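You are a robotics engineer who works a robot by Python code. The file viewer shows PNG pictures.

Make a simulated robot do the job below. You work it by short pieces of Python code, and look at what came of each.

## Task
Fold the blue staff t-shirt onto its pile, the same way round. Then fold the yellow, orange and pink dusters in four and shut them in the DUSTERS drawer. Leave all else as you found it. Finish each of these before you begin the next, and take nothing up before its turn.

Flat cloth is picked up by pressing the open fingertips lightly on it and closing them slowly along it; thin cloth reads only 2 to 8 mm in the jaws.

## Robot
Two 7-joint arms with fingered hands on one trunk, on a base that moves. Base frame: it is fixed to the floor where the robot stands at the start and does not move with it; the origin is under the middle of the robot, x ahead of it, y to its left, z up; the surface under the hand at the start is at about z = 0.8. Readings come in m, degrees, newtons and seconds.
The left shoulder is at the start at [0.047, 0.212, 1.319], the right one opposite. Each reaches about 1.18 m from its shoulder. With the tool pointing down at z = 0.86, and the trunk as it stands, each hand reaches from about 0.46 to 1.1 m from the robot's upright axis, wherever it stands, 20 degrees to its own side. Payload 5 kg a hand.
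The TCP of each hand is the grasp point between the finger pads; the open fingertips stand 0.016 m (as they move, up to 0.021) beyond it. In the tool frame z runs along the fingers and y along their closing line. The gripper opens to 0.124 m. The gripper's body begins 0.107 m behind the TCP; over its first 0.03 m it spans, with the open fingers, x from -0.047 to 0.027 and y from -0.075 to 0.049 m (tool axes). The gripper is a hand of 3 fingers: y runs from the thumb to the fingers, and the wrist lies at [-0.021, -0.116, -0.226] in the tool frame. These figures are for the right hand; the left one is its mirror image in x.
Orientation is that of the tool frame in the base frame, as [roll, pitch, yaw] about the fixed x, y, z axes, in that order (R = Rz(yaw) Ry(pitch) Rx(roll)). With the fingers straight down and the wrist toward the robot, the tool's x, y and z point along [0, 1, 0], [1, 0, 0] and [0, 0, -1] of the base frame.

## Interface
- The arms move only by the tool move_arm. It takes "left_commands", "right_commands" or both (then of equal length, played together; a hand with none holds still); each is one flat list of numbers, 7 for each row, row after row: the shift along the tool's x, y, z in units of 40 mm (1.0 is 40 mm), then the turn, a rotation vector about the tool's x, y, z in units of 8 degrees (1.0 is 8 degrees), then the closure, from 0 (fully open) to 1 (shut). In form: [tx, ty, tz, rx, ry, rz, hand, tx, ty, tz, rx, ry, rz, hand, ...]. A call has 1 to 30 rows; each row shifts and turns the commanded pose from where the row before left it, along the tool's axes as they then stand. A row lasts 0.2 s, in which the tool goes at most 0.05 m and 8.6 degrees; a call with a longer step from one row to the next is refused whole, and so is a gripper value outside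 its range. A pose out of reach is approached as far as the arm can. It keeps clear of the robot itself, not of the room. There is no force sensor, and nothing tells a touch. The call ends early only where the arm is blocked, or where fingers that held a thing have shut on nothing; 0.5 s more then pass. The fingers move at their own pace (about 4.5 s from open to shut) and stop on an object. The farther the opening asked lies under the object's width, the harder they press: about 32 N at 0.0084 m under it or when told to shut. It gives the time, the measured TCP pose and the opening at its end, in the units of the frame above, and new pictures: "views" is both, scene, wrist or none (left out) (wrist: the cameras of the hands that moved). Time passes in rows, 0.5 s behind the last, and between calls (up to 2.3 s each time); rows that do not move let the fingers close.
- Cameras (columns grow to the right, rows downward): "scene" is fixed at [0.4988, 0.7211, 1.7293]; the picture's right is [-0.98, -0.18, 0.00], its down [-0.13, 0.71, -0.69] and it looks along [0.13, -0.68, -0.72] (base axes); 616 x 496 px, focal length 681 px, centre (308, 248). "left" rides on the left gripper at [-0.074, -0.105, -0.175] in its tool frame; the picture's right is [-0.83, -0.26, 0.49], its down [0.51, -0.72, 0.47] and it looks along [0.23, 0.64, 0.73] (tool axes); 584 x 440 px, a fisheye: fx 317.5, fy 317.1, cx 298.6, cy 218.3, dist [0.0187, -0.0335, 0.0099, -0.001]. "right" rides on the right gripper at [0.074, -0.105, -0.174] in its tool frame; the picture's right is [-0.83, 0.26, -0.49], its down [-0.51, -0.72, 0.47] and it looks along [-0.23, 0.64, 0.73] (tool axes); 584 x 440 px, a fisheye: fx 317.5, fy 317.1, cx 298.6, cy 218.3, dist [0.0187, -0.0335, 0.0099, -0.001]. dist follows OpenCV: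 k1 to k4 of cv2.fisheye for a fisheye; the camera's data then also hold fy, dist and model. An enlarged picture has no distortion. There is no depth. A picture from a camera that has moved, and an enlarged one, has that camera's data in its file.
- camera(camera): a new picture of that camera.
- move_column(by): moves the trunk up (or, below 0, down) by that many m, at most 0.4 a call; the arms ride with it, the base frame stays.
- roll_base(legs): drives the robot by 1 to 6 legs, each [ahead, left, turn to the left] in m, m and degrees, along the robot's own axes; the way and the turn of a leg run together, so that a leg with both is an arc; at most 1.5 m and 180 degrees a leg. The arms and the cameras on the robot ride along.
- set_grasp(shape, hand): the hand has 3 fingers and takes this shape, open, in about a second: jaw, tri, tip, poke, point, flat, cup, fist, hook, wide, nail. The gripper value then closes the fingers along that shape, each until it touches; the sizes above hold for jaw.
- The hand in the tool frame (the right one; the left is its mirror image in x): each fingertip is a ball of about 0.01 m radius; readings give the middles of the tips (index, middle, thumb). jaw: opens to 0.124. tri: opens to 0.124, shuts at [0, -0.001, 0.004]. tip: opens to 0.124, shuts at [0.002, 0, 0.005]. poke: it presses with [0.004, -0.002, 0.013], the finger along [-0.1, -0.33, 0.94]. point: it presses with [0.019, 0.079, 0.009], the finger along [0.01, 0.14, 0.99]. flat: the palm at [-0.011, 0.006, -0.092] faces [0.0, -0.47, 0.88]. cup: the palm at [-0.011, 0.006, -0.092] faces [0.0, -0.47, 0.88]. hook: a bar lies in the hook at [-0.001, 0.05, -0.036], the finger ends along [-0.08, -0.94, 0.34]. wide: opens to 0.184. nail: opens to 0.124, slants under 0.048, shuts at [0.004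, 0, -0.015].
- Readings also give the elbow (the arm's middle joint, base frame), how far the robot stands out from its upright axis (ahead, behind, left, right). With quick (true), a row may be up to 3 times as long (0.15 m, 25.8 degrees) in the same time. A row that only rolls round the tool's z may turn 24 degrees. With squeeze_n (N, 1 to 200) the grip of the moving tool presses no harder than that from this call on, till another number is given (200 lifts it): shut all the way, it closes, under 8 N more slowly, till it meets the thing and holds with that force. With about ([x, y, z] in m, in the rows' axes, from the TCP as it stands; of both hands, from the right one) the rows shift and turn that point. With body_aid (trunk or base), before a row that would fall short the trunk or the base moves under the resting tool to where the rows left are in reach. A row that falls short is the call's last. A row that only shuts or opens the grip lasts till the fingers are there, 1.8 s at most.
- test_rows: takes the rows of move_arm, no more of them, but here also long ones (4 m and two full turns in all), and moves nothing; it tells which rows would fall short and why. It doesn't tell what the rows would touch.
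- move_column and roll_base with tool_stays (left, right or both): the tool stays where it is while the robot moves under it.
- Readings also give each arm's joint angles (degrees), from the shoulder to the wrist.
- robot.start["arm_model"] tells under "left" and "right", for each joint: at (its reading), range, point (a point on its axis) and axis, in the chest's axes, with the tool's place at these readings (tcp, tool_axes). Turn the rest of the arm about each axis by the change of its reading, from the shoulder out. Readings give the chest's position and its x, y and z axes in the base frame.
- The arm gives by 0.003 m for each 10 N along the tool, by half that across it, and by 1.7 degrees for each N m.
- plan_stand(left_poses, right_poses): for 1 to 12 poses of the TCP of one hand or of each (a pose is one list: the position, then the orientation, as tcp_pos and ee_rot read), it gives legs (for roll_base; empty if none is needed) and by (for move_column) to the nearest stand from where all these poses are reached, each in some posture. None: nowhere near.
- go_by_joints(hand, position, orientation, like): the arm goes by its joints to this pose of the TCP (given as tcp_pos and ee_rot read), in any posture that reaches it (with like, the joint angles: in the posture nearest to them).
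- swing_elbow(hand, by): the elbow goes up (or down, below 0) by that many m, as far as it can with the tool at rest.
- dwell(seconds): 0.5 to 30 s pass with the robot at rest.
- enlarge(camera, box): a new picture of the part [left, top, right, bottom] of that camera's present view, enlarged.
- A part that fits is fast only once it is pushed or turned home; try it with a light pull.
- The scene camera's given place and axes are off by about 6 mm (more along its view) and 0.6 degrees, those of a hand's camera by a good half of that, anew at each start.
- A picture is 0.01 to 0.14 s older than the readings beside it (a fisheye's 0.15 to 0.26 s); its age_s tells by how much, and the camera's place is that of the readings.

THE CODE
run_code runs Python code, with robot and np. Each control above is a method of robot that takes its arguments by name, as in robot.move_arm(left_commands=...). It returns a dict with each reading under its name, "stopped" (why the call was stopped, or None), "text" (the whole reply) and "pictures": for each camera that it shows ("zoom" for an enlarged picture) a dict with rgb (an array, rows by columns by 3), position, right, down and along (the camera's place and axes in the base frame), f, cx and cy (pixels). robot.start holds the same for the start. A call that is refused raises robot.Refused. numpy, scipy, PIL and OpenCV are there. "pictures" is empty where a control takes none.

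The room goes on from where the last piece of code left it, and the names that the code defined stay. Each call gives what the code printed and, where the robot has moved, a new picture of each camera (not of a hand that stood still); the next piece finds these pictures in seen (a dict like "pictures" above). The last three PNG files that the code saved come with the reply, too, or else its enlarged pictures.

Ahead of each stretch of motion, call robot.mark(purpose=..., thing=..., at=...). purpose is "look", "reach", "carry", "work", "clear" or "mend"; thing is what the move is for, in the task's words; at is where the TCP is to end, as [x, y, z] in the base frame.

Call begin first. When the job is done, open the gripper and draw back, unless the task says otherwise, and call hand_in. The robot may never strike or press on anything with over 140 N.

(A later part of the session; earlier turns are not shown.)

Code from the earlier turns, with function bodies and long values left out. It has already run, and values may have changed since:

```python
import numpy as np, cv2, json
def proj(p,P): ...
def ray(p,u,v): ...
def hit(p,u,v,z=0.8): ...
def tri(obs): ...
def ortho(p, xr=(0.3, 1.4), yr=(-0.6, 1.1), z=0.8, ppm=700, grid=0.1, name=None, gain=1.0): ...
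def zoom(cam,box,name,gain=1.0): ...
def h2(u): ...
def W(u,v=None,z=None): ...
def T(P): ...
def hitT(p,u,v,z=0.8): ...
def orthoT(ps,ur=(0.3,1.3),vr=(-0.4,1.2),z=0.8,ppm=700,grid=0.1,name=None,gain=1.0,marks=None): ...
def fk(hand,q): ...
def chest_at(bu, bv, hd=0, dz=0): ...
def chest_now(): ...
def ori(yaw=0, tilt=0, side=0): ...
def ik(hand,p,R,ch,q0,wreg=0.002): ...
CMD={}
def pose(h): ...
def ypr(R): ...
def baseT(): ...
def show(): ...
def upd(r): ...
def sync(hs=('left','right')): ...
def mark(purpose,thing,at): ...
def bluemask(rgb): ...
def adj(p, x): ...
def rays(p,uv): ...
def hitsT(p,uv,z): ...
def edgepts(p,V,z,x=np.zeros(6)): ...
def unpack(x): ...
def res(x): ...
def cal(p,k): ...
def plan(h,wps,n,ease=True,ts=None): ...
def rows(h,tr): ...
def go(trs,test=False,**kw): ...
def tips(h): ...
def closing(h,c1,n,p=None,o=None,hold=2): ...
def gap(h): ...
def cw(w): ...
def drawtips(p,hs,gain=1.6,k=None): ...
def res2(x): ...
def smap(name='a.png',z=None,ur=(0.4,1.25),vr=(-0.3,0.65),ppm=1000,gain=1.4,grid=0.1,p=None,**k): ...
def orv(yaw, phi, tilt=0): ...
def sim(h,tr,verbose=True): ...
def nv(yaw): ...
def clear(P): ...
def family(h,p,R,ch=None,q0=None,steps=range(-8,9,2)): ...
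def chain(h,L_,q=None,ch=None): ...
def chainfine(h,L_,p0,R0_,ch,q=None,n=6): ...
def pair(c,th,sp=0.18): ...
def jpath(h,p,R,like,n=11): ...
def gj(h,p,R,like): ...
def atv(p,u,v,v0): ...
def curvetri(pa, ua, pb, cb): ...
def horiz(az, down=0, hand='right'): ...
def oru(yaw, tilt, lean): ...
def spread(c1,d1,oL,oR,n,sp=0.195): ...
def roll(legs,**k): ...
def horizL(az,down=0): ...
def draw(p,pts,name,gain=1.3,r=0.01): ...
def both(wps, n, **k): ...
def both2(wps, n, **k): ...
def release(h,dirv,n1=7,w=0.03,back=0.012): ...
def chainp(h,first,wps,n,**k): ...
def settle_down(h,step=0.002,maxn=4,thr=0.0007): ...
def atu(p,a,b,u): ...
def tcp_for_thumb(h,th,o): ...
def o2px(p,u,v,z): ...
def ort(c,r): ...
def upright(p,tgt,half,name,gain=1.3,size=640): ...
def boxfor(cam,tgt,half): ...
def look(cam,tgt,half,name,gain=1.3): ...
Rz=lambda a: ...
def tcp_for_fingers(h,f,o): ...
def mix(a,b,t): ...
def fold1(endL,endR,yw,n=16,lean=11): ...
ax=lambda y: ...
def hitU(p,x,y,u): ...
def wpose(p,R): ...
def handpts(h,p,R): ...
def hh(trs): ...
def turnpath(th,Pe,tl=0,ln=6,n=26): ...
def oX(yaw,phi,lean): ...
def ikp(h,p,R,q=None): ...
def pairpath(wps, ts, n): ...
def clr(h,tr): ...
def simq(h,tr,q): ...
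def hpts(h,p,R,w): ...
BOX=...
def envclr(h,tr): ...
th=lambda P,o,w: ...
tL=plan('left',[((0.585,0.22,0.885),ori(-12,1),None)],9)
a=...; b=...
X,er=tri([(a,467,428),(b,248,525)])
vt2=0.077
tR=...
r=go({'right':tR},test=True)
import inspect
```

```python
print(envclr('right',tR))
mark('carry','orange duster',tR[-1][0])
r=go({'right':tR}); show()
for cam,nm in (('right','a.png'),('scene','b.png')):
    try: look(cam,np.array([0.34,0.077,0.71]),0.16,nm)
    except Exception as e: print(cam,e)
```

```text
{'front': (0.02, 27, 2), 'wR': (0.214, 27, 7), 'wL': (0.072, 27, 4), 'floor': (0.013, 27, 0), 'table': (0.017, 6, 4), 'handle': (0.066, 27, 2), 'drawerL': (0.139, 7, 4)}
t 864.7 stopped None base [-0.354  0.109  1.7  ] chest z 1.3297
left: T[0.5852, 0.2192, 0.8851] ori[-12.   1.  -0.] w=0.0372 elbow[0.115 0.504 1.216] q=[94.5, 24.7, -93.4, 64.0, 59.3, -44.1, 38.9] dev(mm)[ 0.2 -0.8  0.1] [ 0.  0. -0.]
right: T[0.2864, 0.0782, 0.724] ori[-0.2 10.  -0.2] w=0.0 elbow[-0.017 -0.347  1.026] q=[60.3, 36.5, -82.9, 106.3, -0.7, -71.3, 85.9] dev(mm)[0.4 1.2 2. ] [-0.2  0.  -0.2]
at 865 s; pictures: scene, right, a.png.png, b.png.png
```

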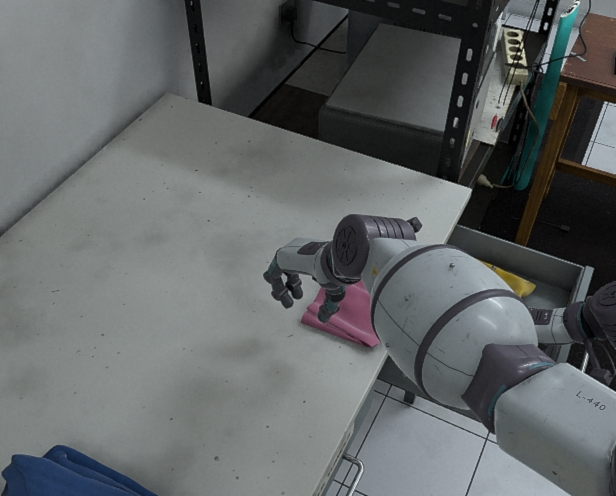

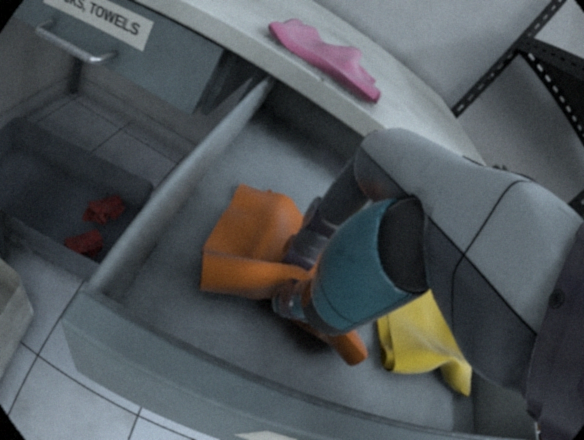

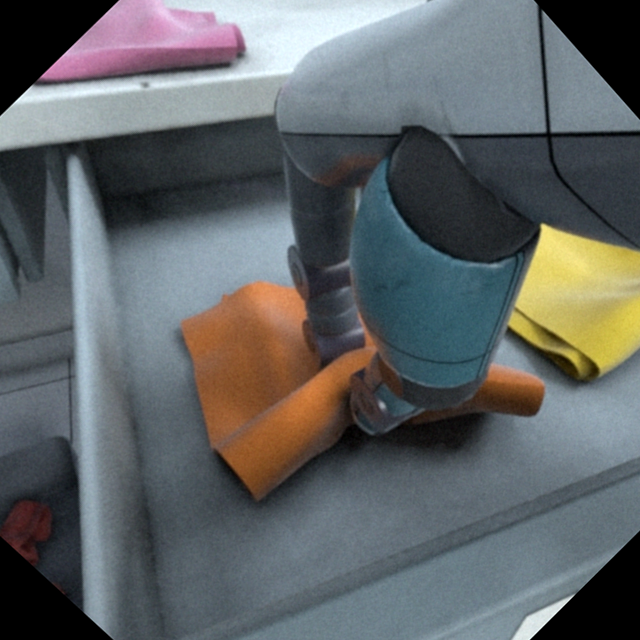

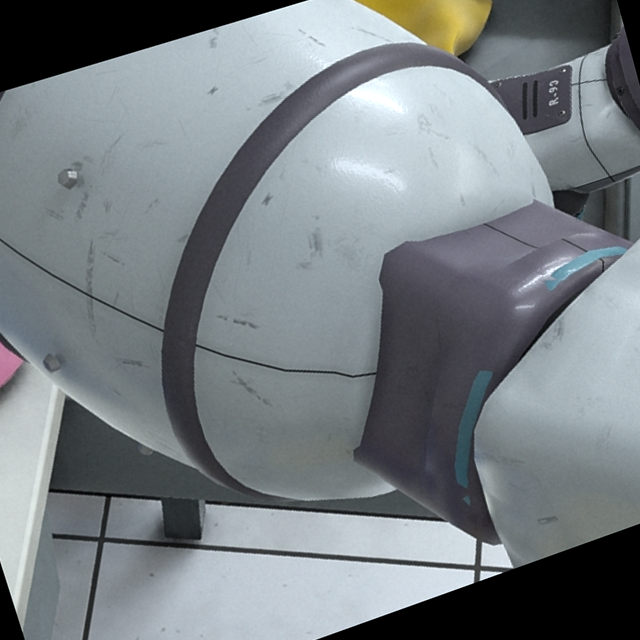

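```python
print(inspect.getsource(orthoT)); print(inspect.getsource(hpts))
p=cal(robot.camera(camera='right')['pictures']['right'],'right')
orthoT([p],(0.2,0.5),(-0.2,0.2),0.70,2000,0.05,'a',1.4)
look('right',np.array([0.29,0.077,0.71]),0.10,'b')
print(tips('right'))
```

```text
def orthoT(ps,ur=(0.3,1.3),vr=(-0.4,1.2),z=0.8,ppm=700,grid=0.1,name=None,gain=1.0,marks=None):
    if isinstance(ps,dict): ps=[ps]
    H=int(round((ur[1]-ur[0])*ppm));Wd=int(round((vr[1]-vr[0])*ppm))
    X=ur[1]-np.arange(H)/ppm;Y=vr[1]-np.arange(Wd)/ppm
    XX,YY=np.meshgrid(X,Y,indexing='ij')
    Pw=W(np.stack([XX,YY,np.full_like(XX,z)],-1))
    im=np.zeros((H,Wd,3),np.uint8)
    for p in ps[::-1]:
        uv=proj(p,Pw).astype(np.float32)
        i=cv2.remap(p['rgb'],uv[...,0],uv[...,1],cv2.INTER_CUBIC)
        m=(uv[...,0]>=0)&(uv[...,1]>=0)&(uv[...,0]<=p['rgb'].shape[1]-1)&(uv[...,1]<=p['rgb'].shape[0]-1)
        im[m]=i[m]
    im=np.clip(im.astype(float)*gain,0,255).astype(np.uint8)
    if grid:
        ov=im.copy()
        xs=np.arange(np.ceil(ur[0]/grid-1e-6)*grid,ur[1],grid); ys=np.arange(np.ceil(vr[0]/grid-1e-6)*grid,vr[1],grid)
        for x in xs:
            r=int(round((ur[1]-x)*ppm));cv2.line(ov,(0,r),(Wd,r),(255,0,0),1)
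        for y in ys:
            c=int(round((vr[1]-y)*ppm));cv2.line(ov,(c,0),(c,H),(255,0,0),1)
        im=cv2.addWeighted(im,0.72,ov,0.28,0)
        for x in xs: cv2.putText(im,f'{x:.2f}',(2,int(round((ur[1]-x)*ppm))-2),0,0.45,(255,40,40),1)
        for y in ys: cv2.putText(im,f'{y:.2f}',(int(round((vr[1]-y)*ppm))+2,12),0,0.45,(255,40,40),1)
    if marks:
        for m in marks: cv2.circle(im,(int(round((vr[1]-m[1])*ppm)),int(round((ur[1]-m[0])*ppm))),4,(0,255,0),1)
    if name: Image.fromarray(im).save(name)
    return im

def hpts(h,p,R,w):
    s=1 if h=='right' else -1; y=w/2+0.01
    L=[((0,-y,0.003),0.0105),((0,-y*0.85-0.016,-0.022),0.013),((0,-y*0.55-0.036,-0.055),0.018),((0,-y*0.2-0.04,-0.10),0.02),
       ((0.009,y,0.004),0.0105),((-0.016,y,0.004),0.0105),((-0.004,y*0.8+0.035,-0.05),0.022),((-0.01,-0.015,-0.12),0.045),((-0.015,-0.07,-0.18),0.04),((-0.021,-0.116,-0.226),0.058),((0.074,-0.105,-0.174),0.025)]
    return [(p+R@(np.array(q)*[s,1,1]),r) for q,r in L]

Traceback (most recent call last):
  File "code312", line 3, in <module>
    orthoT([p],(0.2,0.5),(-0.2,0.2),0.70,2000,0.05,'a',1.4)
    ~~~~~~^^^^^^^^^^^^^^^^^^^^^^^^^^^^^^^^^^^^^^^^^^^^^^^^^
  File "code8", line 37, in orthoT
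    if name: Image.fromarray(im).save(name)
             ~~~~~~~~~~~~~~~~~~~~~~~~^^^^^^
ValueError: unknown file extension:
at 865 s; pictures: none, as the robot has not moved
```

```python
orthoT([p],(0.2,0.5),(-0.2,0.2),0.70,2000,0.05,'a.png',1.4)
look('right',np.array([0.29,0.077,0.71]),0.10,'b')
print(tips('right'))
```

```text
[array([0.295, 0.086, 0.719]), array([0.289, 0.06 , 0.719]), array([0.276, 0.078, 0.719])]
at 865 s; pictures: a.png, b.png
```

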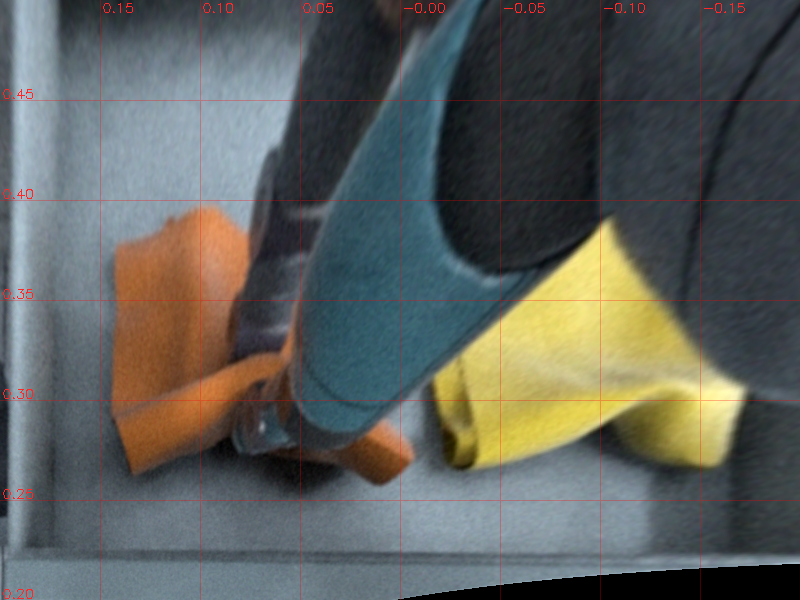

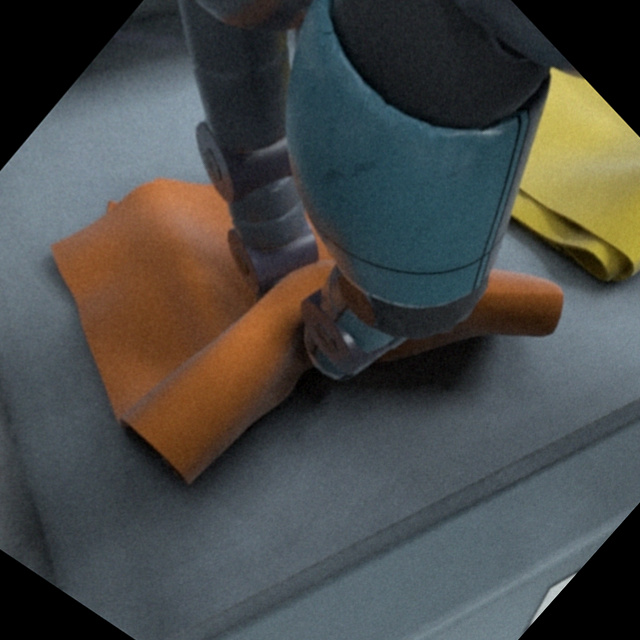

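```python
t1=plan('right',[((0.274,0.077,0.718),(0,2),None)],4)
sv=CMD['right']; CMD['right']=list(t1[-1]); t2=closing('right',cw(0.034),7,p=(0.278,0.077,0.722),hold=1); CMD['right']=sv
tr=t1+t2
print(envclr('right',tr))
r=go({'right':tr},test=True)
```

```text
{'front': (0.01, 10, 2), 'wR': (0.214, 0, 7), 'wL': (0.072, 11, 4), 'floor': (0.01, 3, 5), 'table': (0.09, 10, 6), 'handle': (0.056, 10, 1), 'drawerL': (0.172, 11, 6)}
right ik worst 0.0001 end q [ 62.  37. -82. 106.  10. -72.  82.] elbow [-0.006 -0.347  1.036] wrist [0.154 0.056 0.943] clear: table 0.32 side table 0.54 rack 0.441 max v 0.056
right max step 0.004 2.4
every row is in reach
right fingertips at the last pose, as now bent (base frame): [[0.298, 0.004, 0.718], [0.286, -0.019, 0.719], [0.279, 0.001, 0.719]]
at 865 s; pictures: scene
```

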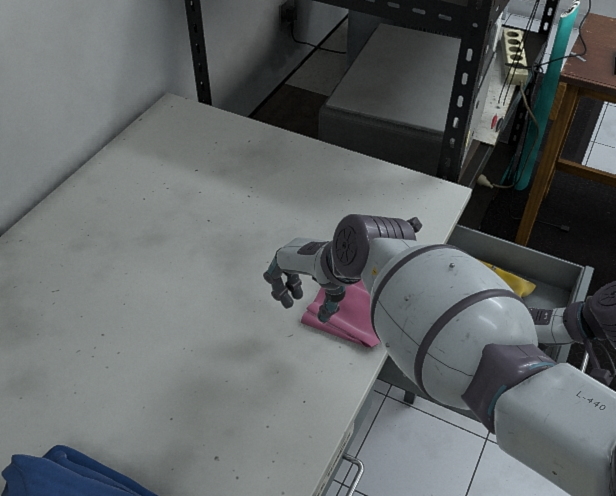

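```python
mark('carry','orange duster',t1[-1][0])
r=go({'right':t1})
mark('clear','orange duster',t2[-1][0])
r=go({'right':t2}); show()
p=cal(robot.camera(camera='right')['pictures']['right'],'right')
orthoT([p],(0.2,0.5),(-0.2,0.2),0.70,2000,0.05,'a.png',1.4)
look('right',np.array([0.29,0.077,0.71]),0.10,'b')
print(tips('right'))
```

```text
t 869.6 stopped None base [-0.354  0.109  1.7  ] chest z 1.3297
left: T[0.5851, 0.2191, 0.8849] ori[-12.   1.  -0.] w=0.0372 elbow[0.115 0.504 1.216] q=[94.5, 24.7, -93.4, 64.0, 59.3, -44.1, 38.9] dev(mm)[ 0.1 -0.9 -0.1] [ 0.  0. -0.]
right: T[0.2779, 0.0776, 0.7238] ori[-0.2  2.   0.1] w=0.0322 elbow[-0.005 -0.347  1.037] q=[62.5, 36.5, -82.2, 105.9, 10.4, -71.8, 81.9] dev(mm)[-0.1  0.6  1.8] [ 0.1 -0.  -0.2]
[array([0.305, 0.086, 0.72 ]), array([0.305, 0.062, 0.72 ]), array([0.25 , 0.078, 0.718])]
at 870 s; pictures: scene, right, a.png, b.png
```

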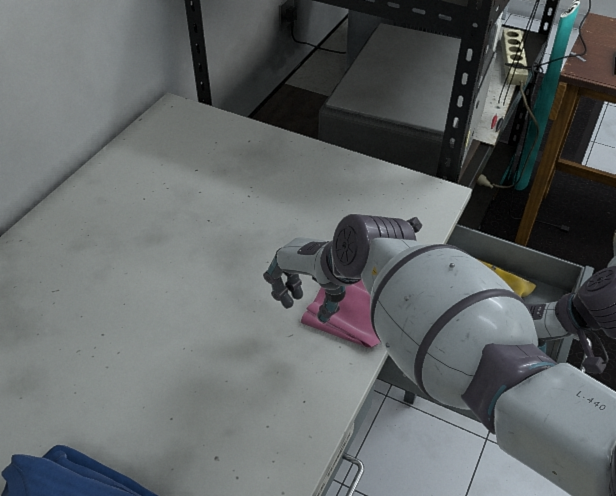

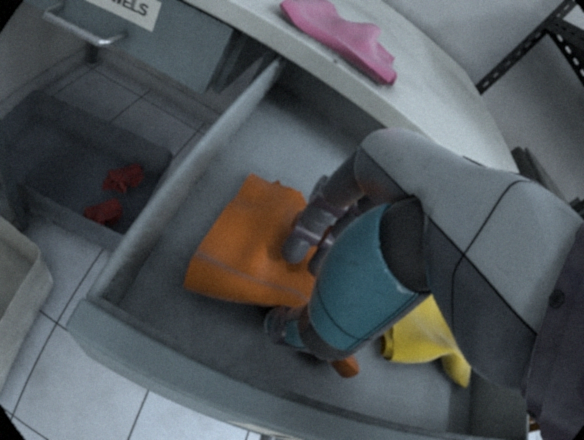

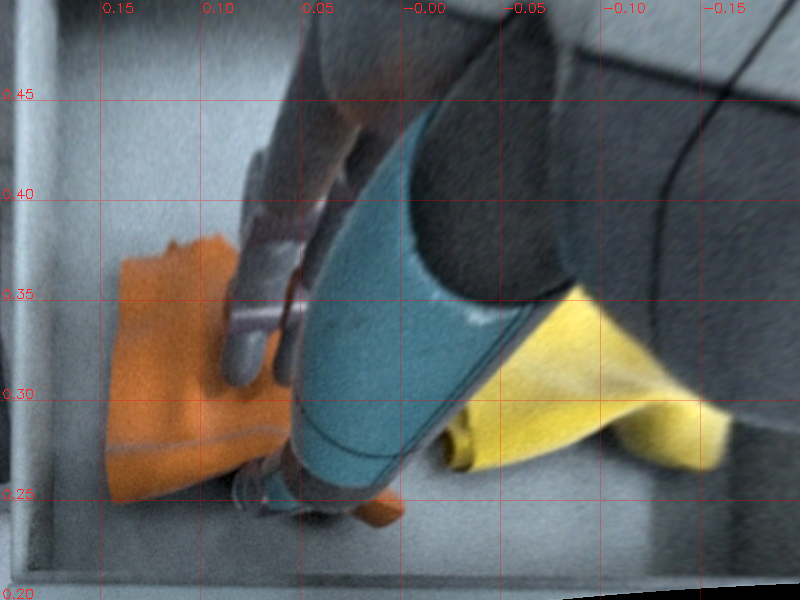

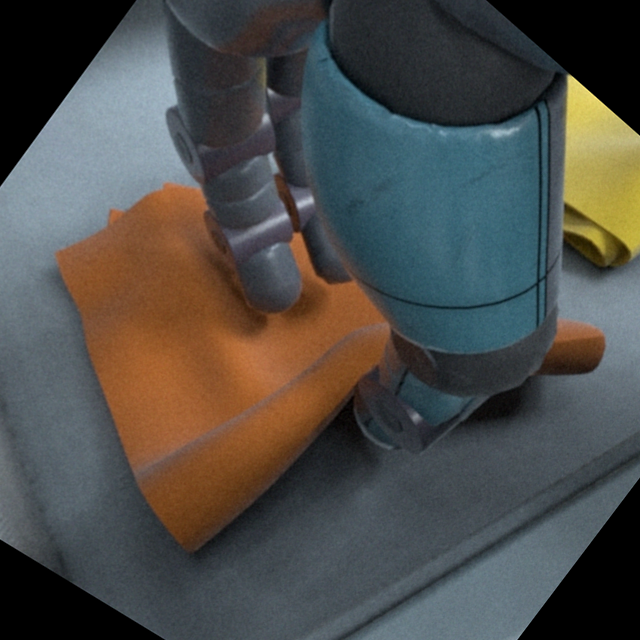

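```python
w=0.034
o1=ori(0,-9); o2=ori(0,-6)
tR=plan('right',[(th((0.233,0.077,0.723),o1,w),o1,None),(th((0.229,0.077,0.75),o2,w),o2,None),((0.275,0.08,0.81),(0,8),cw(0.07)),((0.31,0.085,0.83),(0,30),cw(0.07))],20,ts=[0.25,0.42,0.7,1.0])
print(envclr('right',tR))
for p_,R_,c_ in tR[:10]: print(np.round(p_,3),[np.round(q,3) for q,_ in hpts('right',p_,R_,0.124*(1-c_))][0:5:4])
tL=plan('left',[(None,None,None),((0.55,0.135,0.862),(-2,1),cw(0.04)),((0.546,0.13,0.838),(0,1),cw(0.04))],20,ts=[0.35,0.8,1.0])
print(hh({'left':tL,'right':tR}))
r=go({'left':tL,'right':tR},test=True)
pl=cal(robot.camera(camera='left')['pictures']['left'],'left')
orthoT([pl],(0.42,0.68),(-0.02,0.28),0.81,2500,0.05,'a.png',1.2,marks=[(0.546,0.13)])
```

```text
{'front': (0.001, 8, 1), 'wR': (0.216, 5, 7), 'wL': (0.071, 8, 4), 'floor': (0.009, 5, 5), 'table': (0.091, 8, 6), 'handle': (0.047, 6, 0), 'drawerL': (0.171, 19, 4)}
[0.275 0.077 0.722] [array([0.248, 0.077, 0.719]), array([0.302, 0.086, 0.718])]
[0.272 0.077 0.722] [array([0.245, 0.077, 0.719]), array([0.299, 0.086, 0.717])]
[0.269 0.077 0.722] [array([0.242, 0.077, 0.72 ]), array([0.296, 0.086, 0.716])]
[0.266 0.077 0.722] [array([0.239, 0.077, 0.721]), array([0.293, 0.086, 0.716])]
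[0.263 0.077 0.722] [array([0.236, 0.077, 0.722]), array([0.29 , 0.086, 0.714])]
[0.261 0.077 0.722] [array([0.234, 0.077, 0.723]), array([0.287, 0.086, 0.713])]
[0.259 0.077 0.727] [array([0.232, 0.077, 0.728]), array([0.285, 0.086, 0.72 ])]
[0.258 0.077 0.74 ] [array([0.23 , 0.077, 0.74 ]), array([0.284, 0.086, 0.733])]
[0.257 0.077 0.753] [array([0.212, 0.077, 0.754]), array([0.302, 0.086, 0.745])]
[0.259 0.077 0.768] [array([0.214, 0.077, 0.766]), array([0.304, 0.086, 0.762])]
[0.235 0.235 0.234 0.233 0.232 0.23  0.229 0.223 0.212 0.198 0.18  0.164 0.152 0.148 0.146 0.142 0.138 0.134 0.132 0.128]
left ik worst 0.0001 end q [ 91.  18. -95.  68.  43. -54.  66.] elbow [0.126 0.452 1.185] wrist [0.426 0.151 1.061] clear: table 0.262 side table 0.405 rack 0.46 max v 0.505
right ik worst 0.0001 end q [ 62.  38. -85. 115. -20. -77.  92.] elbow [-0.013 -0.359  1.041] wrist [0.097 0.064 0.967] clear: table 0.305 side table 0.543 rack 0.423 max v 0.064
left max step 0.019 1.4
right max step 0.017 4.0
every row is in reach
left fingertips at the last pose, as now bent (base frame): [[0.586, -0.042, 0.834], [0.593, -0.019, 0.834], [0.53, -0.017, 0.834]]
right fingertips at the last pose, as now bent (base frame): [[0.349, -0.001, 0.841], [0.342, -0.025, 0.841], [0.301, 0.003, 0.814]]
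at 870 s; pictures: scene, a.png
```

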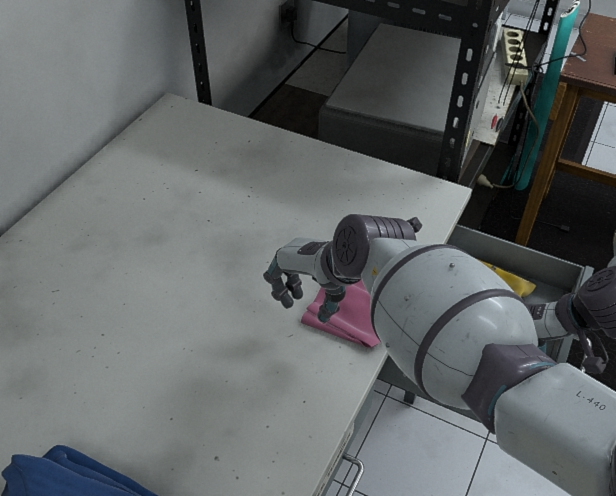

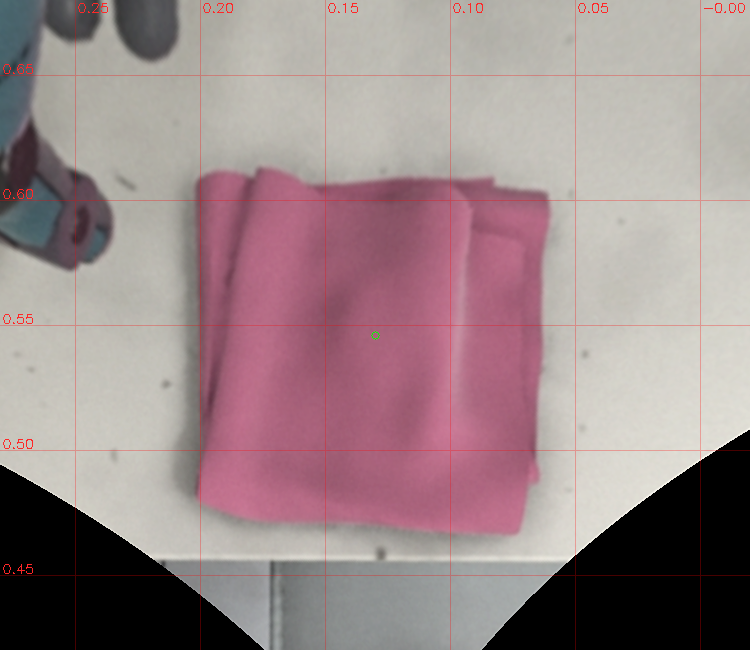

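```python
tR=plan('right',[(th((0.234,0.077,0.727),o1,w),o1,None),(th((0.230,0.077,0.755),o2,w),o2,None),((0.27,0.08,0.805),(0,6),None),((0.31,0.085,0.83),(0,30),cw(0.07))],20,ts=[0.25,0.42,0.65,1.0])
print(envclr('right',tR))
print(hh({'left':tL,'right':tR}).min())
e=envclr('right',tR)
if e['front'][0]>0.008:
    mark('clear','orange duster',tR[-1][0])
    r=go({'left':tL,'right':tR}); show()
    p=cal(robot.camera(camera='right')['pictures']['right'],'right')
    orthoT([p],(0.2,0.5),(-0.2,0.2),0.70,2000,0.05,'a.png',1.4)
    look('right',np.array([0.31,0.077,0.71]),0.12,'b')
    look('left',np.array([0.54,0.13,0.81]),0.10,'c')
```

```text
{'front': (0.008, 2, 2), 'wR': (0.216, 2, 7), 'wL': (0.071, 9, 4), 'floor': (0.013, 4, 5), 'table': (0.091, 0, 6), 'handle': (0.05, 5, 0), 'drawerL': (0.171, 19, 4)}
0.128
at 870 s; pictures: none, as the robot has not moved
```

```python
mark('clear','orange duster',tR[-1][0])
r=go({'left':tL,'right':tR}); show()
p=cal(robot.camera(camera='right')['pictures']['right'],'right')
orthoT([p],(0.2,0.5),(-0.2,0.2),0.70,2000,0.05,'a.png',1.4)
for cam,tg,hf,nm in (('right',(0.31,0.077,0.71),0.12,'b'),('left',(0.54,0.13,0.81),0.10,'c')):
    try: look(cam,np.array(tg),hf,nm)
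    except Exception as e: print(cam,e)
```

```text
t 874.1 stopped None base [-0.354  0.109  1.7  ] chest z 1.3301
left: T[0.5457, 0.1287, 0.8381] ori[-0.3  0.7 -0.2] w=0.0372 elbow[0.124 0.452 1.183] q=[90.7, 18.0, -94.2, 67.3, 43.2, -53.8, 65.1] dev(mm)[-0.3 -1.3  0.1] [-0.2  0.3 -0.3]
right: T[0.3104, 0.0866, 0.8319] ori[-0.1 29.6  0.1] w=0.0675 elbow[-0.01  -0.359  1.043] q=[62.8, 38.1, -85.1, 114.6, -19.3, -77.7, 91.7] dev(mm)[0.4 1.6 1.9] [0.1 0.4 0. ]
at 874 s; pictures: scene, right, left, a.png, b.png, c.png
```

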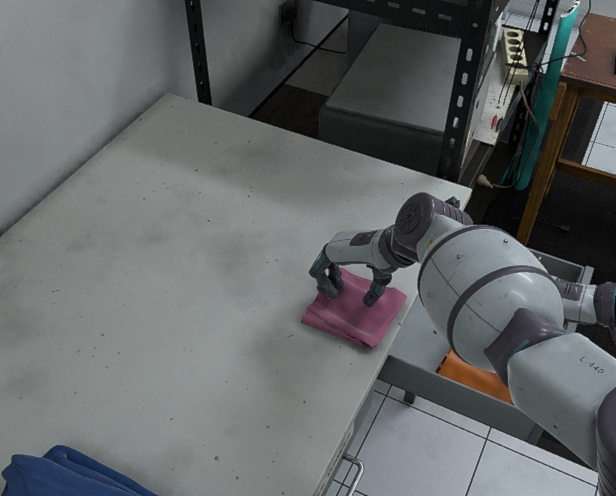

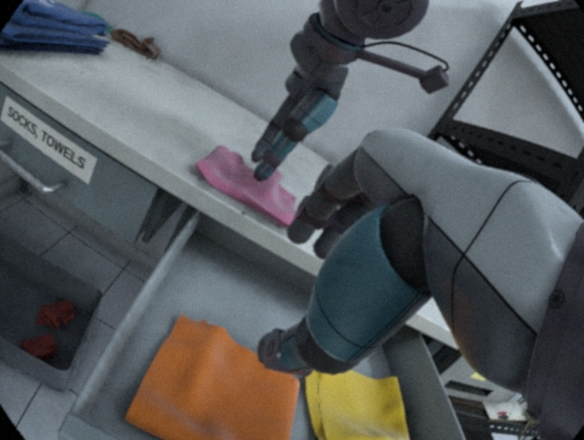

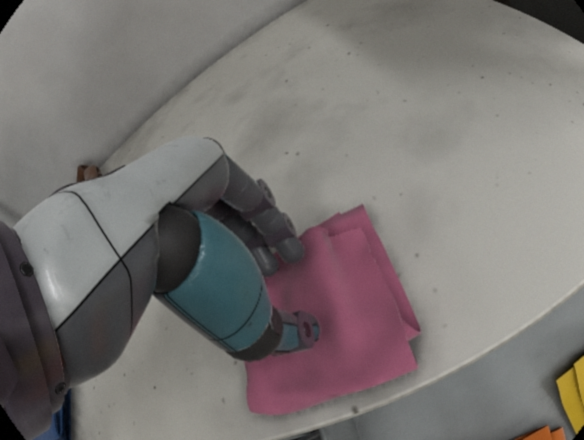

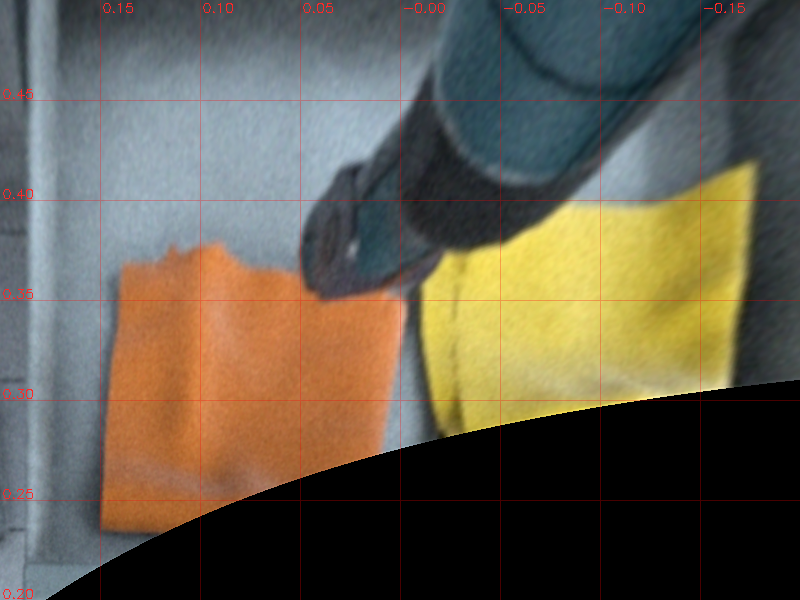

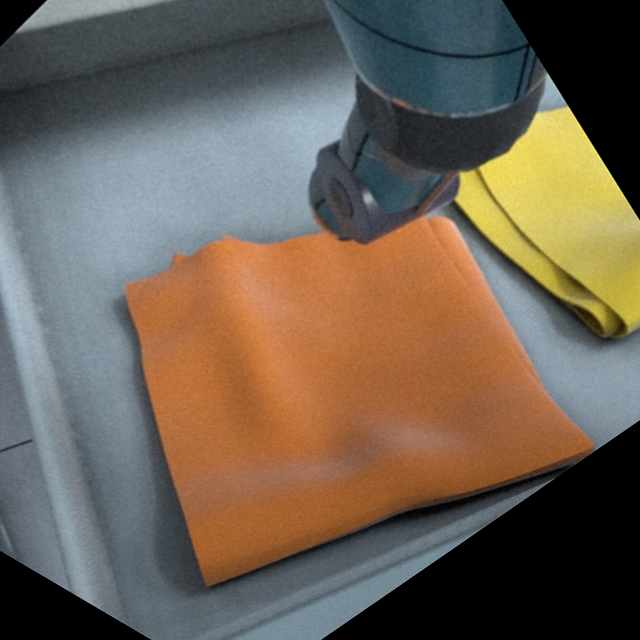

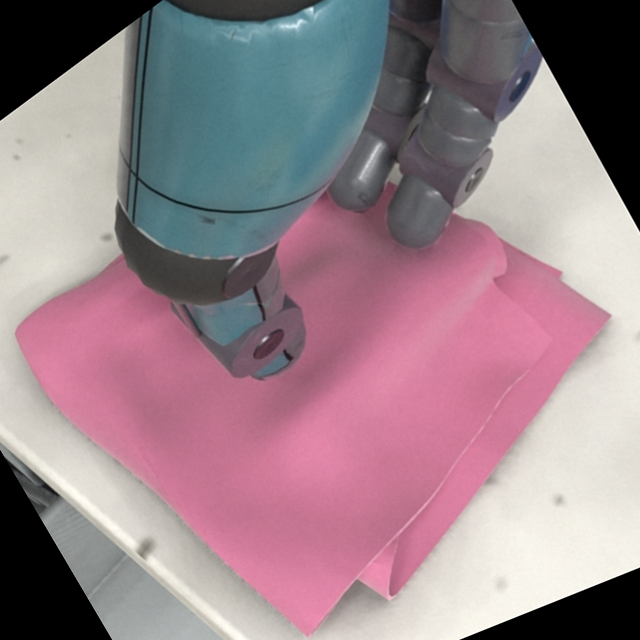

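```python
tL=plan('left',[((0.546,0.13,0.816),None,None)],6)
mark('reach','pink duster',tL[-1][0])
r=go({'left':tL}); show(); print(tips('left'))
look('left',np.array((0.54,0.13,0.81)),0.10,'c')
```

```text
t 875.8 stopped None base [-0.354  0.109  1.7  ] chest z 1.3301
left: T[0.5454, 0.1297, 0.8191] ori[-0.2  0.9 -0.2] w=0.0392 elbow[0.124 0.446 1.175] q=[89.8, 17.4, -95.1, 65.8, 42.3, -52.1, 65.9] dev(mm)[-0.6 -0.3  3.1] [-0.2  0.1 -0.2]
right: T[0.3096, 0.0868, 0.832] ori[-0.1 29.6  0. ] w=0.0675 elbow[-0.01  -0.359  1.043] q=[62.8, 38.2, -85.1, 114.6, -19.3, -77.7, 91.6] dev(mm)[-0.4  1.8  2. ] [ 0.   0.4 -0.1]
[array([0.575, 0.12 , 0.815]), array([0.575, 0.145, 0.815]), array([0.515, 0.129, 0.814])]
at 876 s; pictures: scene, left, c.png
```

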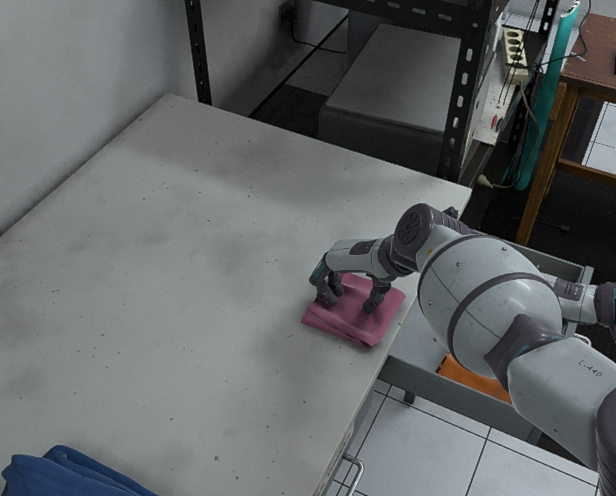

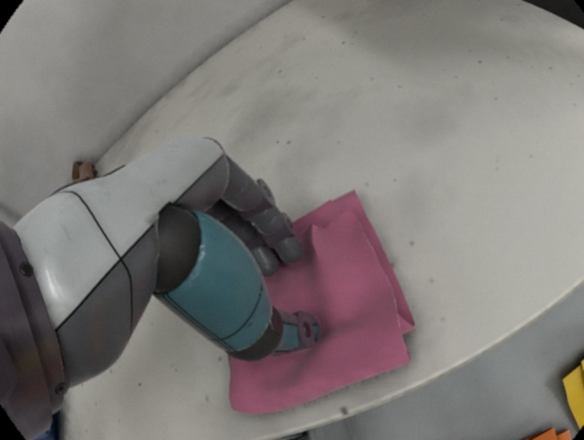

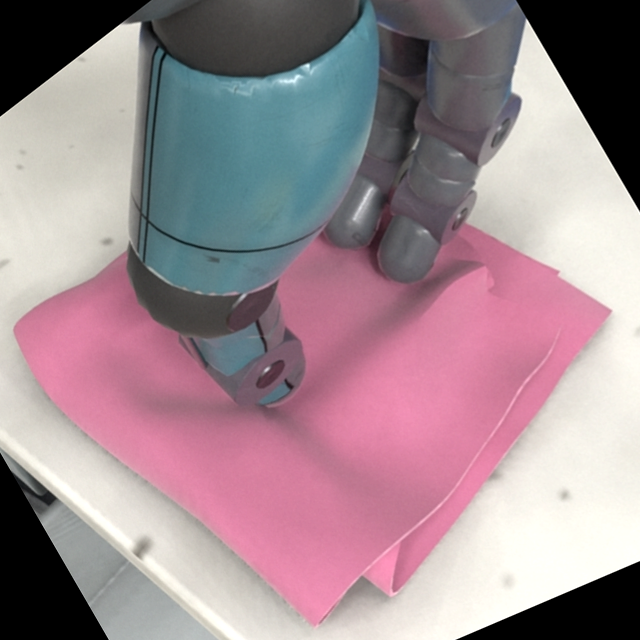

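```python
tL=plan('left',[((0.494,0.092,0.8155),None,None)],14)
print(hh({'left':tL}).min())
mark('carry','pink duster',tL[-1][0])
r=go({'left':tL}); show(); print(tips('left'))
pl=cal(robot.camera(camera='left')['pictures']['left'],'left')
orthoT([pl],(0.38,0.64),(-0.06,0.24),0.805,2500,0.05,'a.png',1.2)
look('right',np.array((0.45,0.095,0.80)),0.10,'b')
look('scene',np.array((0.49,0.095,0.80)),0.12,'c')
```

```text
0.067
t 878.9 stopped None base [-0.354  0.109  1.7  ] chest z 1.3296
left: T[0.4948, 0.0915, 0.8189] ori[-0.2  1.4 -0.2] w=0.0317 elbow[0.12  0.454 1.169] q=[89.1, 18.3, -95.7, 75.1, 36.9, -57.9, 73.8] dev(mm)[ 0.8 -0.5  3.4] [-0.2 -0.4 -0.2]
right: T[0.3097, 0.0867, 0.8321] ori[-0.1 29.6  0. ] w=0.0675 elbow[-0.01  -0.359  1.043] q=[62.8, 38.2, -85.0, 114.7, -19.3, -77.7, 91.6] dev(mm)[-0.3  1.7  2.1] [ 0.   0.4 -0.1]
[array([0.52 , 0.083, 0.814]), array([0.52 , 0.107, 0.815]), array([0.469, 0.091, 0.815])]
at 879 s; pictures: scene, left, a.png, b.png, c.png
```

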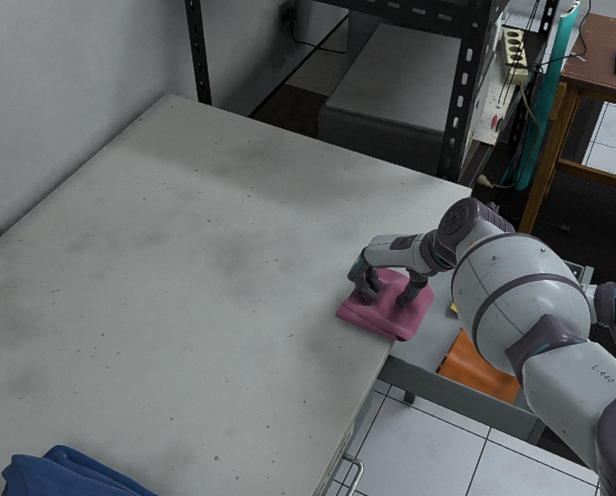

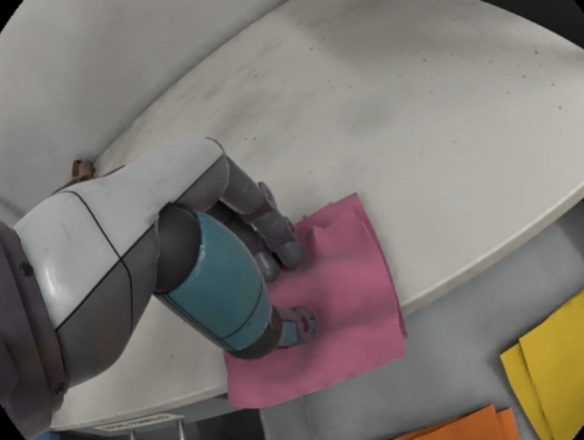

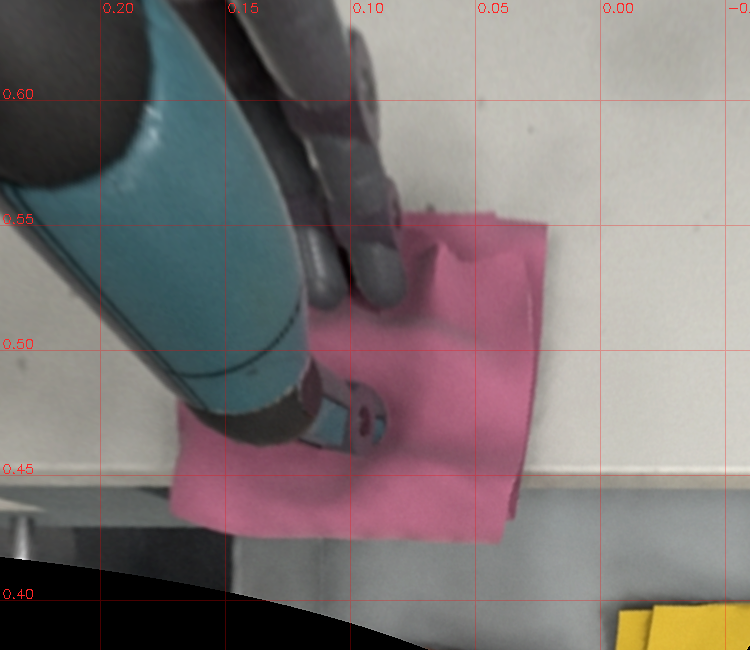

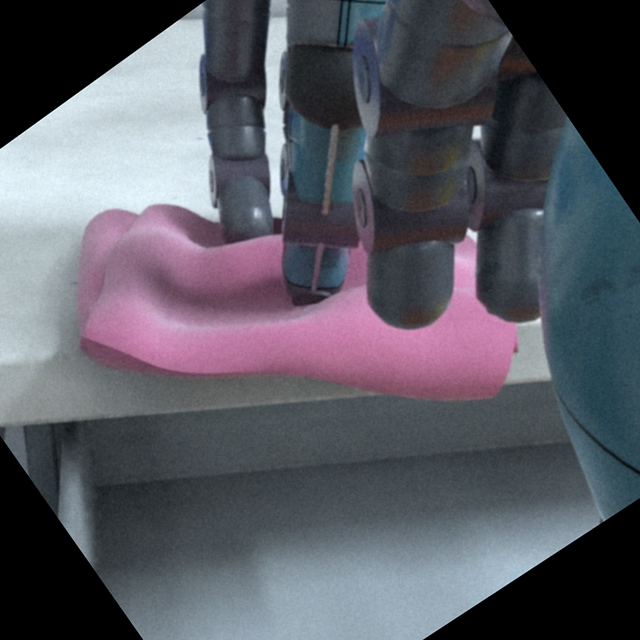

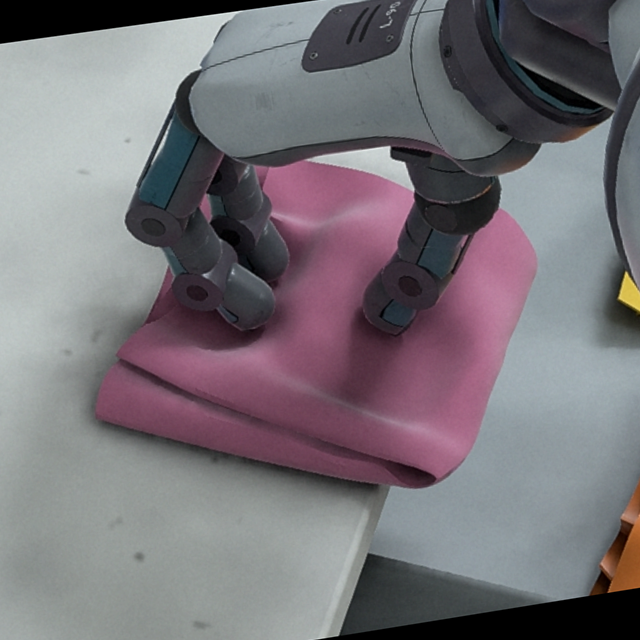

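```python
vP=0.098
tS=plan('left',[((0.487,0.092,0.8155),None,None)],3)
tL=chainp('left',tS,[((0.49,0.093,0.855),None,None),((0.48,0.17,0.91),(-4,1),None),((0.40,0.34,0.94),(-8,3),None),((0.30,0.45,0.93),(-10,5),None)],27,ts=[0.2,0.42,0.72,1.0])
oS=ori(0,50); w=0.07
tR=[tuple(CMD['right'])]*12
tR=chainp('right',tR,[(th((0.345,vP,0.775),ori(0,42),w),ori(0,42),None),(th((0.39,vP,0.759),oS,w),oS,None)],18)
print(envclr('right',tR)); print(hh({'left':tL,'right':tR}))
r=go({'left':tL,'right':tR},test=True)
```

```text
{'front': (0.027, 29, 9), 'wR': (0.216, 29, 9), 'wL': (0.038, 29, 10), 'floor': (0.055, 29, 0), 'table': (0.018, 29, 5), 'handle': (0.087, 29, 9), 'drawerL': (0.122, 29, 4)}
[0.065 0.063 0.061 0.064 0.068 0.071 0.076 0.078 0.079 0.08  0.083 0.087 0.093 0.1   0.109 0.118 0.131 0.147 0.166 0.181 0.196 0.21  0.225 0.233 0.24  0.246 0.251 0.255
 0.258 0.261]
left ik worst 0.0002 end q [ 94.  71. -97. 117.  42. -43.  54.] elbow [-0.151  0.771  1.273] wrist [0.171 0.494 1.145] clear: table 0.248 side table 0.355 rack 0.433 max v 0.771
right ik worst 0.0001 end q [ 62.  30. -87.  92. -46. -70. 108.] elbow [ 0.003 -0.301  1.012] wrist [0.17  0.077 0.852] clear: table 0.275 side table 0.506 rack 0.443 max v 0.077
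left max step 0.033 0.8
right max step 0.008 1.5
every row is in reach
left fingertips at the last pose, as now bent (base frame): [[0.432, 0.331, 0.927], [0.441, 0.352, 0.928], [0.39, 0.36, 0.924]]
right fingertips at the last pose, as now bent (base frame): [[0.462, -0.02, 0.828], [0.455, -0.044, 0.828], [0.403, -0.012, 0.76]]
at 879 s; pictures: scene
```

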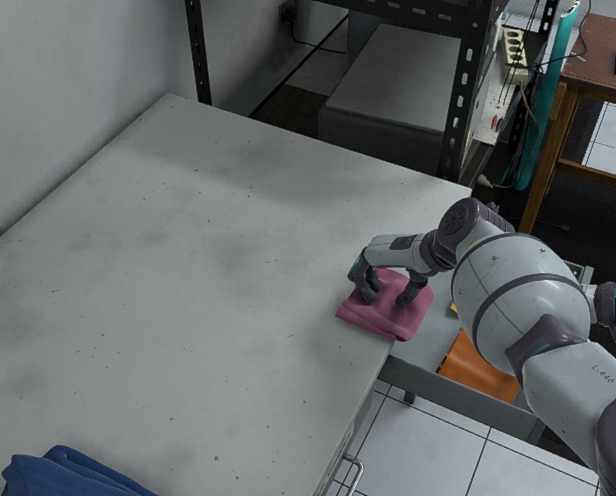

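```python
mark('carry','pink duster',tS[-1][0])
r=go({'left':tS})
tL=plan('left',[((0.49,0.093,0.855),None,None),((0.48,0.17,0.91),(-4,1),None),((0.44,0.30,0.94),(-8,3),None),((0.37,0.40,0.94),(-10,4),None)],26,ts=[0.2,0.45,0.75,1.0])
w=0.08
tR=[tuple(CMD['right'])]*9
tR=chainp('right',tR,[(th((0.345,vP,0.775),ori(0,42),w),ori(0,42),cw(w)),(th((0.385,vP,0.759),oS,w),oS,None)],17)
print(envclr('right',tR)); print(hh({'left':tL,'right':tR}).min())
r=go({'left':tL,'right':tR},test=True)
if 'short' not in r['text']:
    mark('reach','pink duster',tR[-1][0])
    r=go({'left':tL,'right':tR}); show(); print(tips('right'))
    look('right',np.array((0.44,0.098,0.795)),0.09,'b')
    look('scene',np.array((0.46,0.095,0.80)),0.12,'c')
    ps=cal(robot.camera(camera='scene')['pictures']['scene'],'scene')
    orthoT([ps],(0.36,0.62),(-0.06,0.24),0.805,2500,0.05,'a.png',1.2)
```

```text
{'front': (0.031, 25, 9), 'wR': (0.218, 25, 9), 'wL': (0.041, 25, 10), 'floor': (0.055, 25, 0), 'table': (0.025, 25, 4), 'handle': (0.09, 25, 9), 'drawerL': (0.125, 25, 4)}
0.065
left ik worst 0.0002 end q [ 96.  61. -95. 108.  46. -47.  53.] elbow [-0.073  0.733  1.265] wrist [0.244 0.444 1.157] clear: table 0.253 side table 0.382 rack 0.434 max v 0.733
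right ik worst 0.0001 end q [ 62.  31. -87.  93. -45. -70. 108.] elbow [ 0.003 -0.303  1.013] wrist [0.168 0.077 0.856] clear: table 0.277 side table 0.506 rack 0.443 max v 0.077
left max step 0.024 0.8
right max step 0.008 1.5
every row is in reach
left fingertips at the last pose, as now bent (base frame): [[0.486, 0.263, 0.937], [0.494, 0.285, 0.937], [0.443, 0.293, 0.935]]
right fingertips at the last pose, as now bent (base frame): [[0.461, -0.02, 0.832], [0.454, -0.044, 0.832], [0.402, -0.012, 0.764]]
t 885.7 stopped None base [-0.354  0.109  1.7  ] chest z 1.3297
left: T[0.3706, 0.3989, 0.9395] ori[-10.    3.9  -0.2] w=0.0367 elbow[-0.072  0.733  1.266] q=[96.3, 61.0, -96.0, 108.4, 46.6, -46.6, 53.6] dev(mm)[ 0.6 -1.1 -0.5] [-0.2  0.1 -0. ]
right: T[0.416, 0.0994, 0.802] ori[-0.2 50.   0.2] w=0.0794 elbow[ 0.004 -0.303  1.013] q=[61.7, 30.5, -87.1, 93.2, -45.3, -70.3, 107.4] dev(mm)[0.5 1.4 2. ] [ 0.1 -0.  -0.1]
[array([0.451, 0.108, 0.836]), array([0.452, 0.084, 0.836]), array([0.387, 0.1  , 0.761])]
at 886 s; pictures: scene, right, left, b.png, c.png, a.png
```

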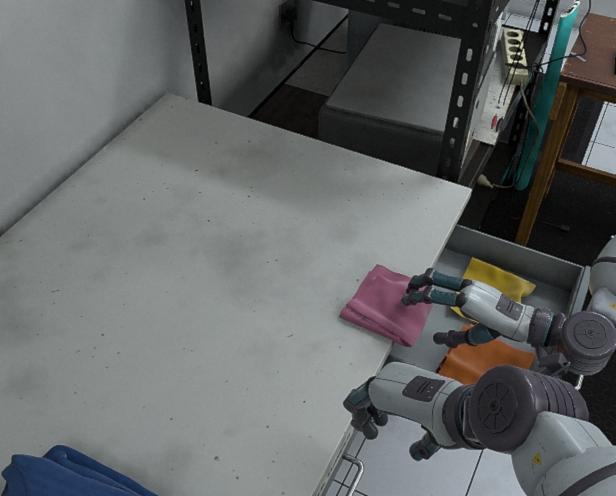

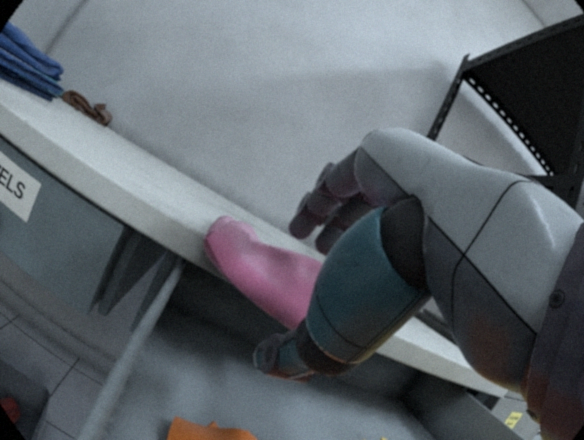

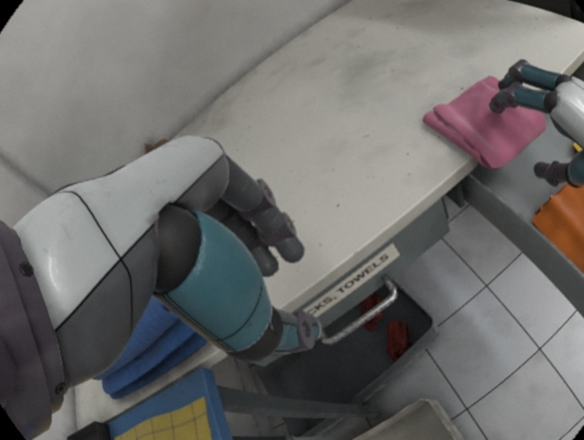

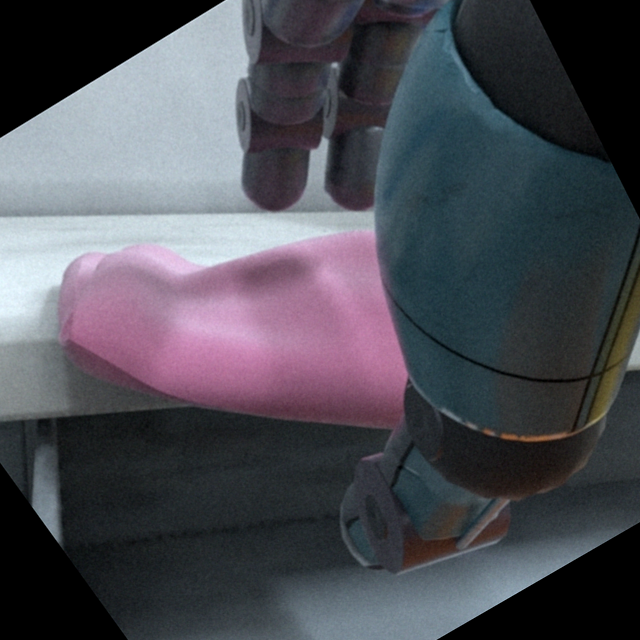

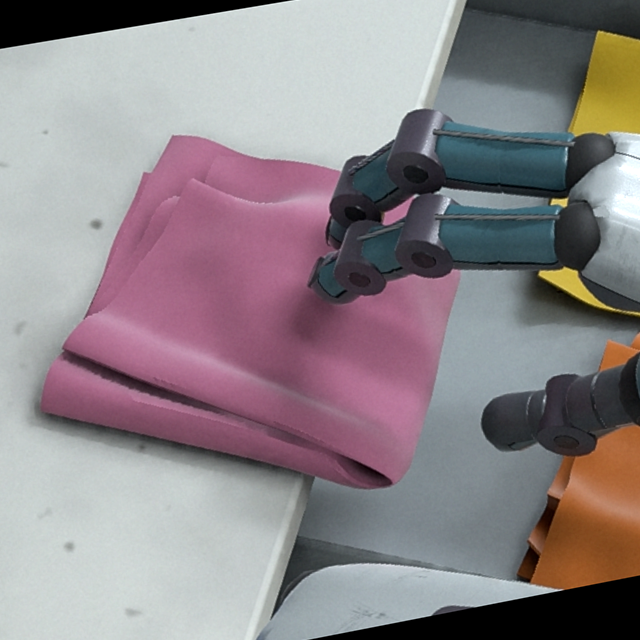

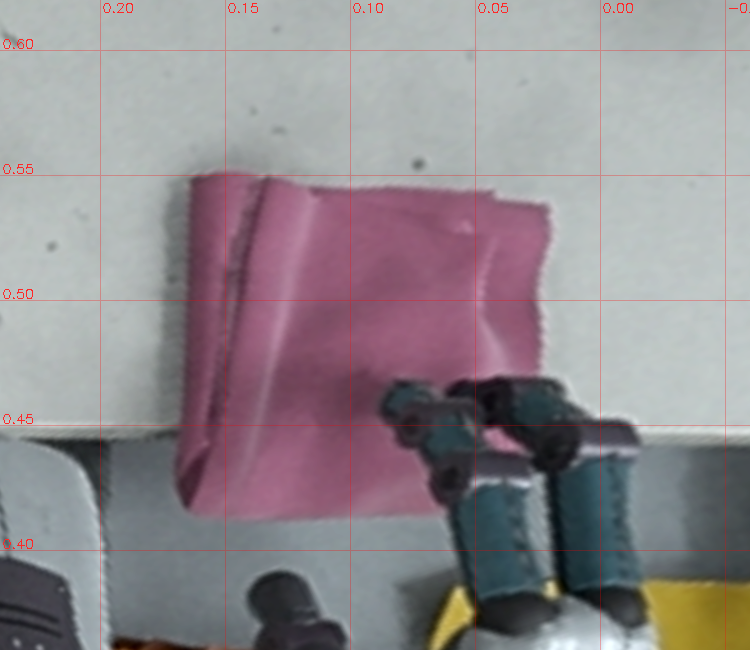

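```python
vP=0.096
tR=plan('right',[(th((0.426,vP,0.758),oS,w),oS,None),(th((0.429,vP,0.77),oS,w),oS,None),(th((0.429,vP,0.787),oS,w),oS,None)],12)
print(envclr('right',tR))
mark('reach','pink duster',(0.434,vP,0.812))
r=go({'right':tR}); show(); print(tips('right'))
look('right',np.array((0.44,0.098,0.80)),0.09,'b')
look('scene',np.array((0.46,0.095,0.80)),0.12,'c')
look('left',np.array((0.46,0.095,0.80)),0.10,'a')
```

```text
{'front': (0.029, 4, 9), 'wR': (0.214, 5, 9), 'wL': (0.04, 4, 10), 'floor': (0.054, 3, 0), 'table': (0.005, 11, 0), 'handle': (0.09, 2, 9), 'drawerL': (0.123, 9, 0)}
t 888.7 stopped None base [-0.354  0.109  1.7  ] chest z 1.3294
left: T[0.3705, 0.3989, 0.9395] ori[-10.    3.9  -0.2] w=0.0367 elbow[-0.072  0.733  1.266] q=[96.4, 61.1, -95.9, 108.4, 46.7, -46.7, 53.5] dev(mm)[ 0.5 -1.1 -0.5] [-0.2  0.1 -0. ]
right: T[0.4599, 0.0967, 0.8303] ori[-0.2 49.9  0.2] w=0.0795 elbow[ 0.023 -0.298  1.03 ] q=[65.0, 30.1, -85.7, 91.0, -41.8, -67.1, 106.2] dev(mm)[0.4 0.7 2.3] [ 0.1  0.1 -0.1]
[array([0.495, 0.106, 0.864]), array([0.496, 0.081, 0.864]), array([0.431, 0.098, 0.789])]
at 889 s; pictures: scene, right, b.png, c.png, a.png
```

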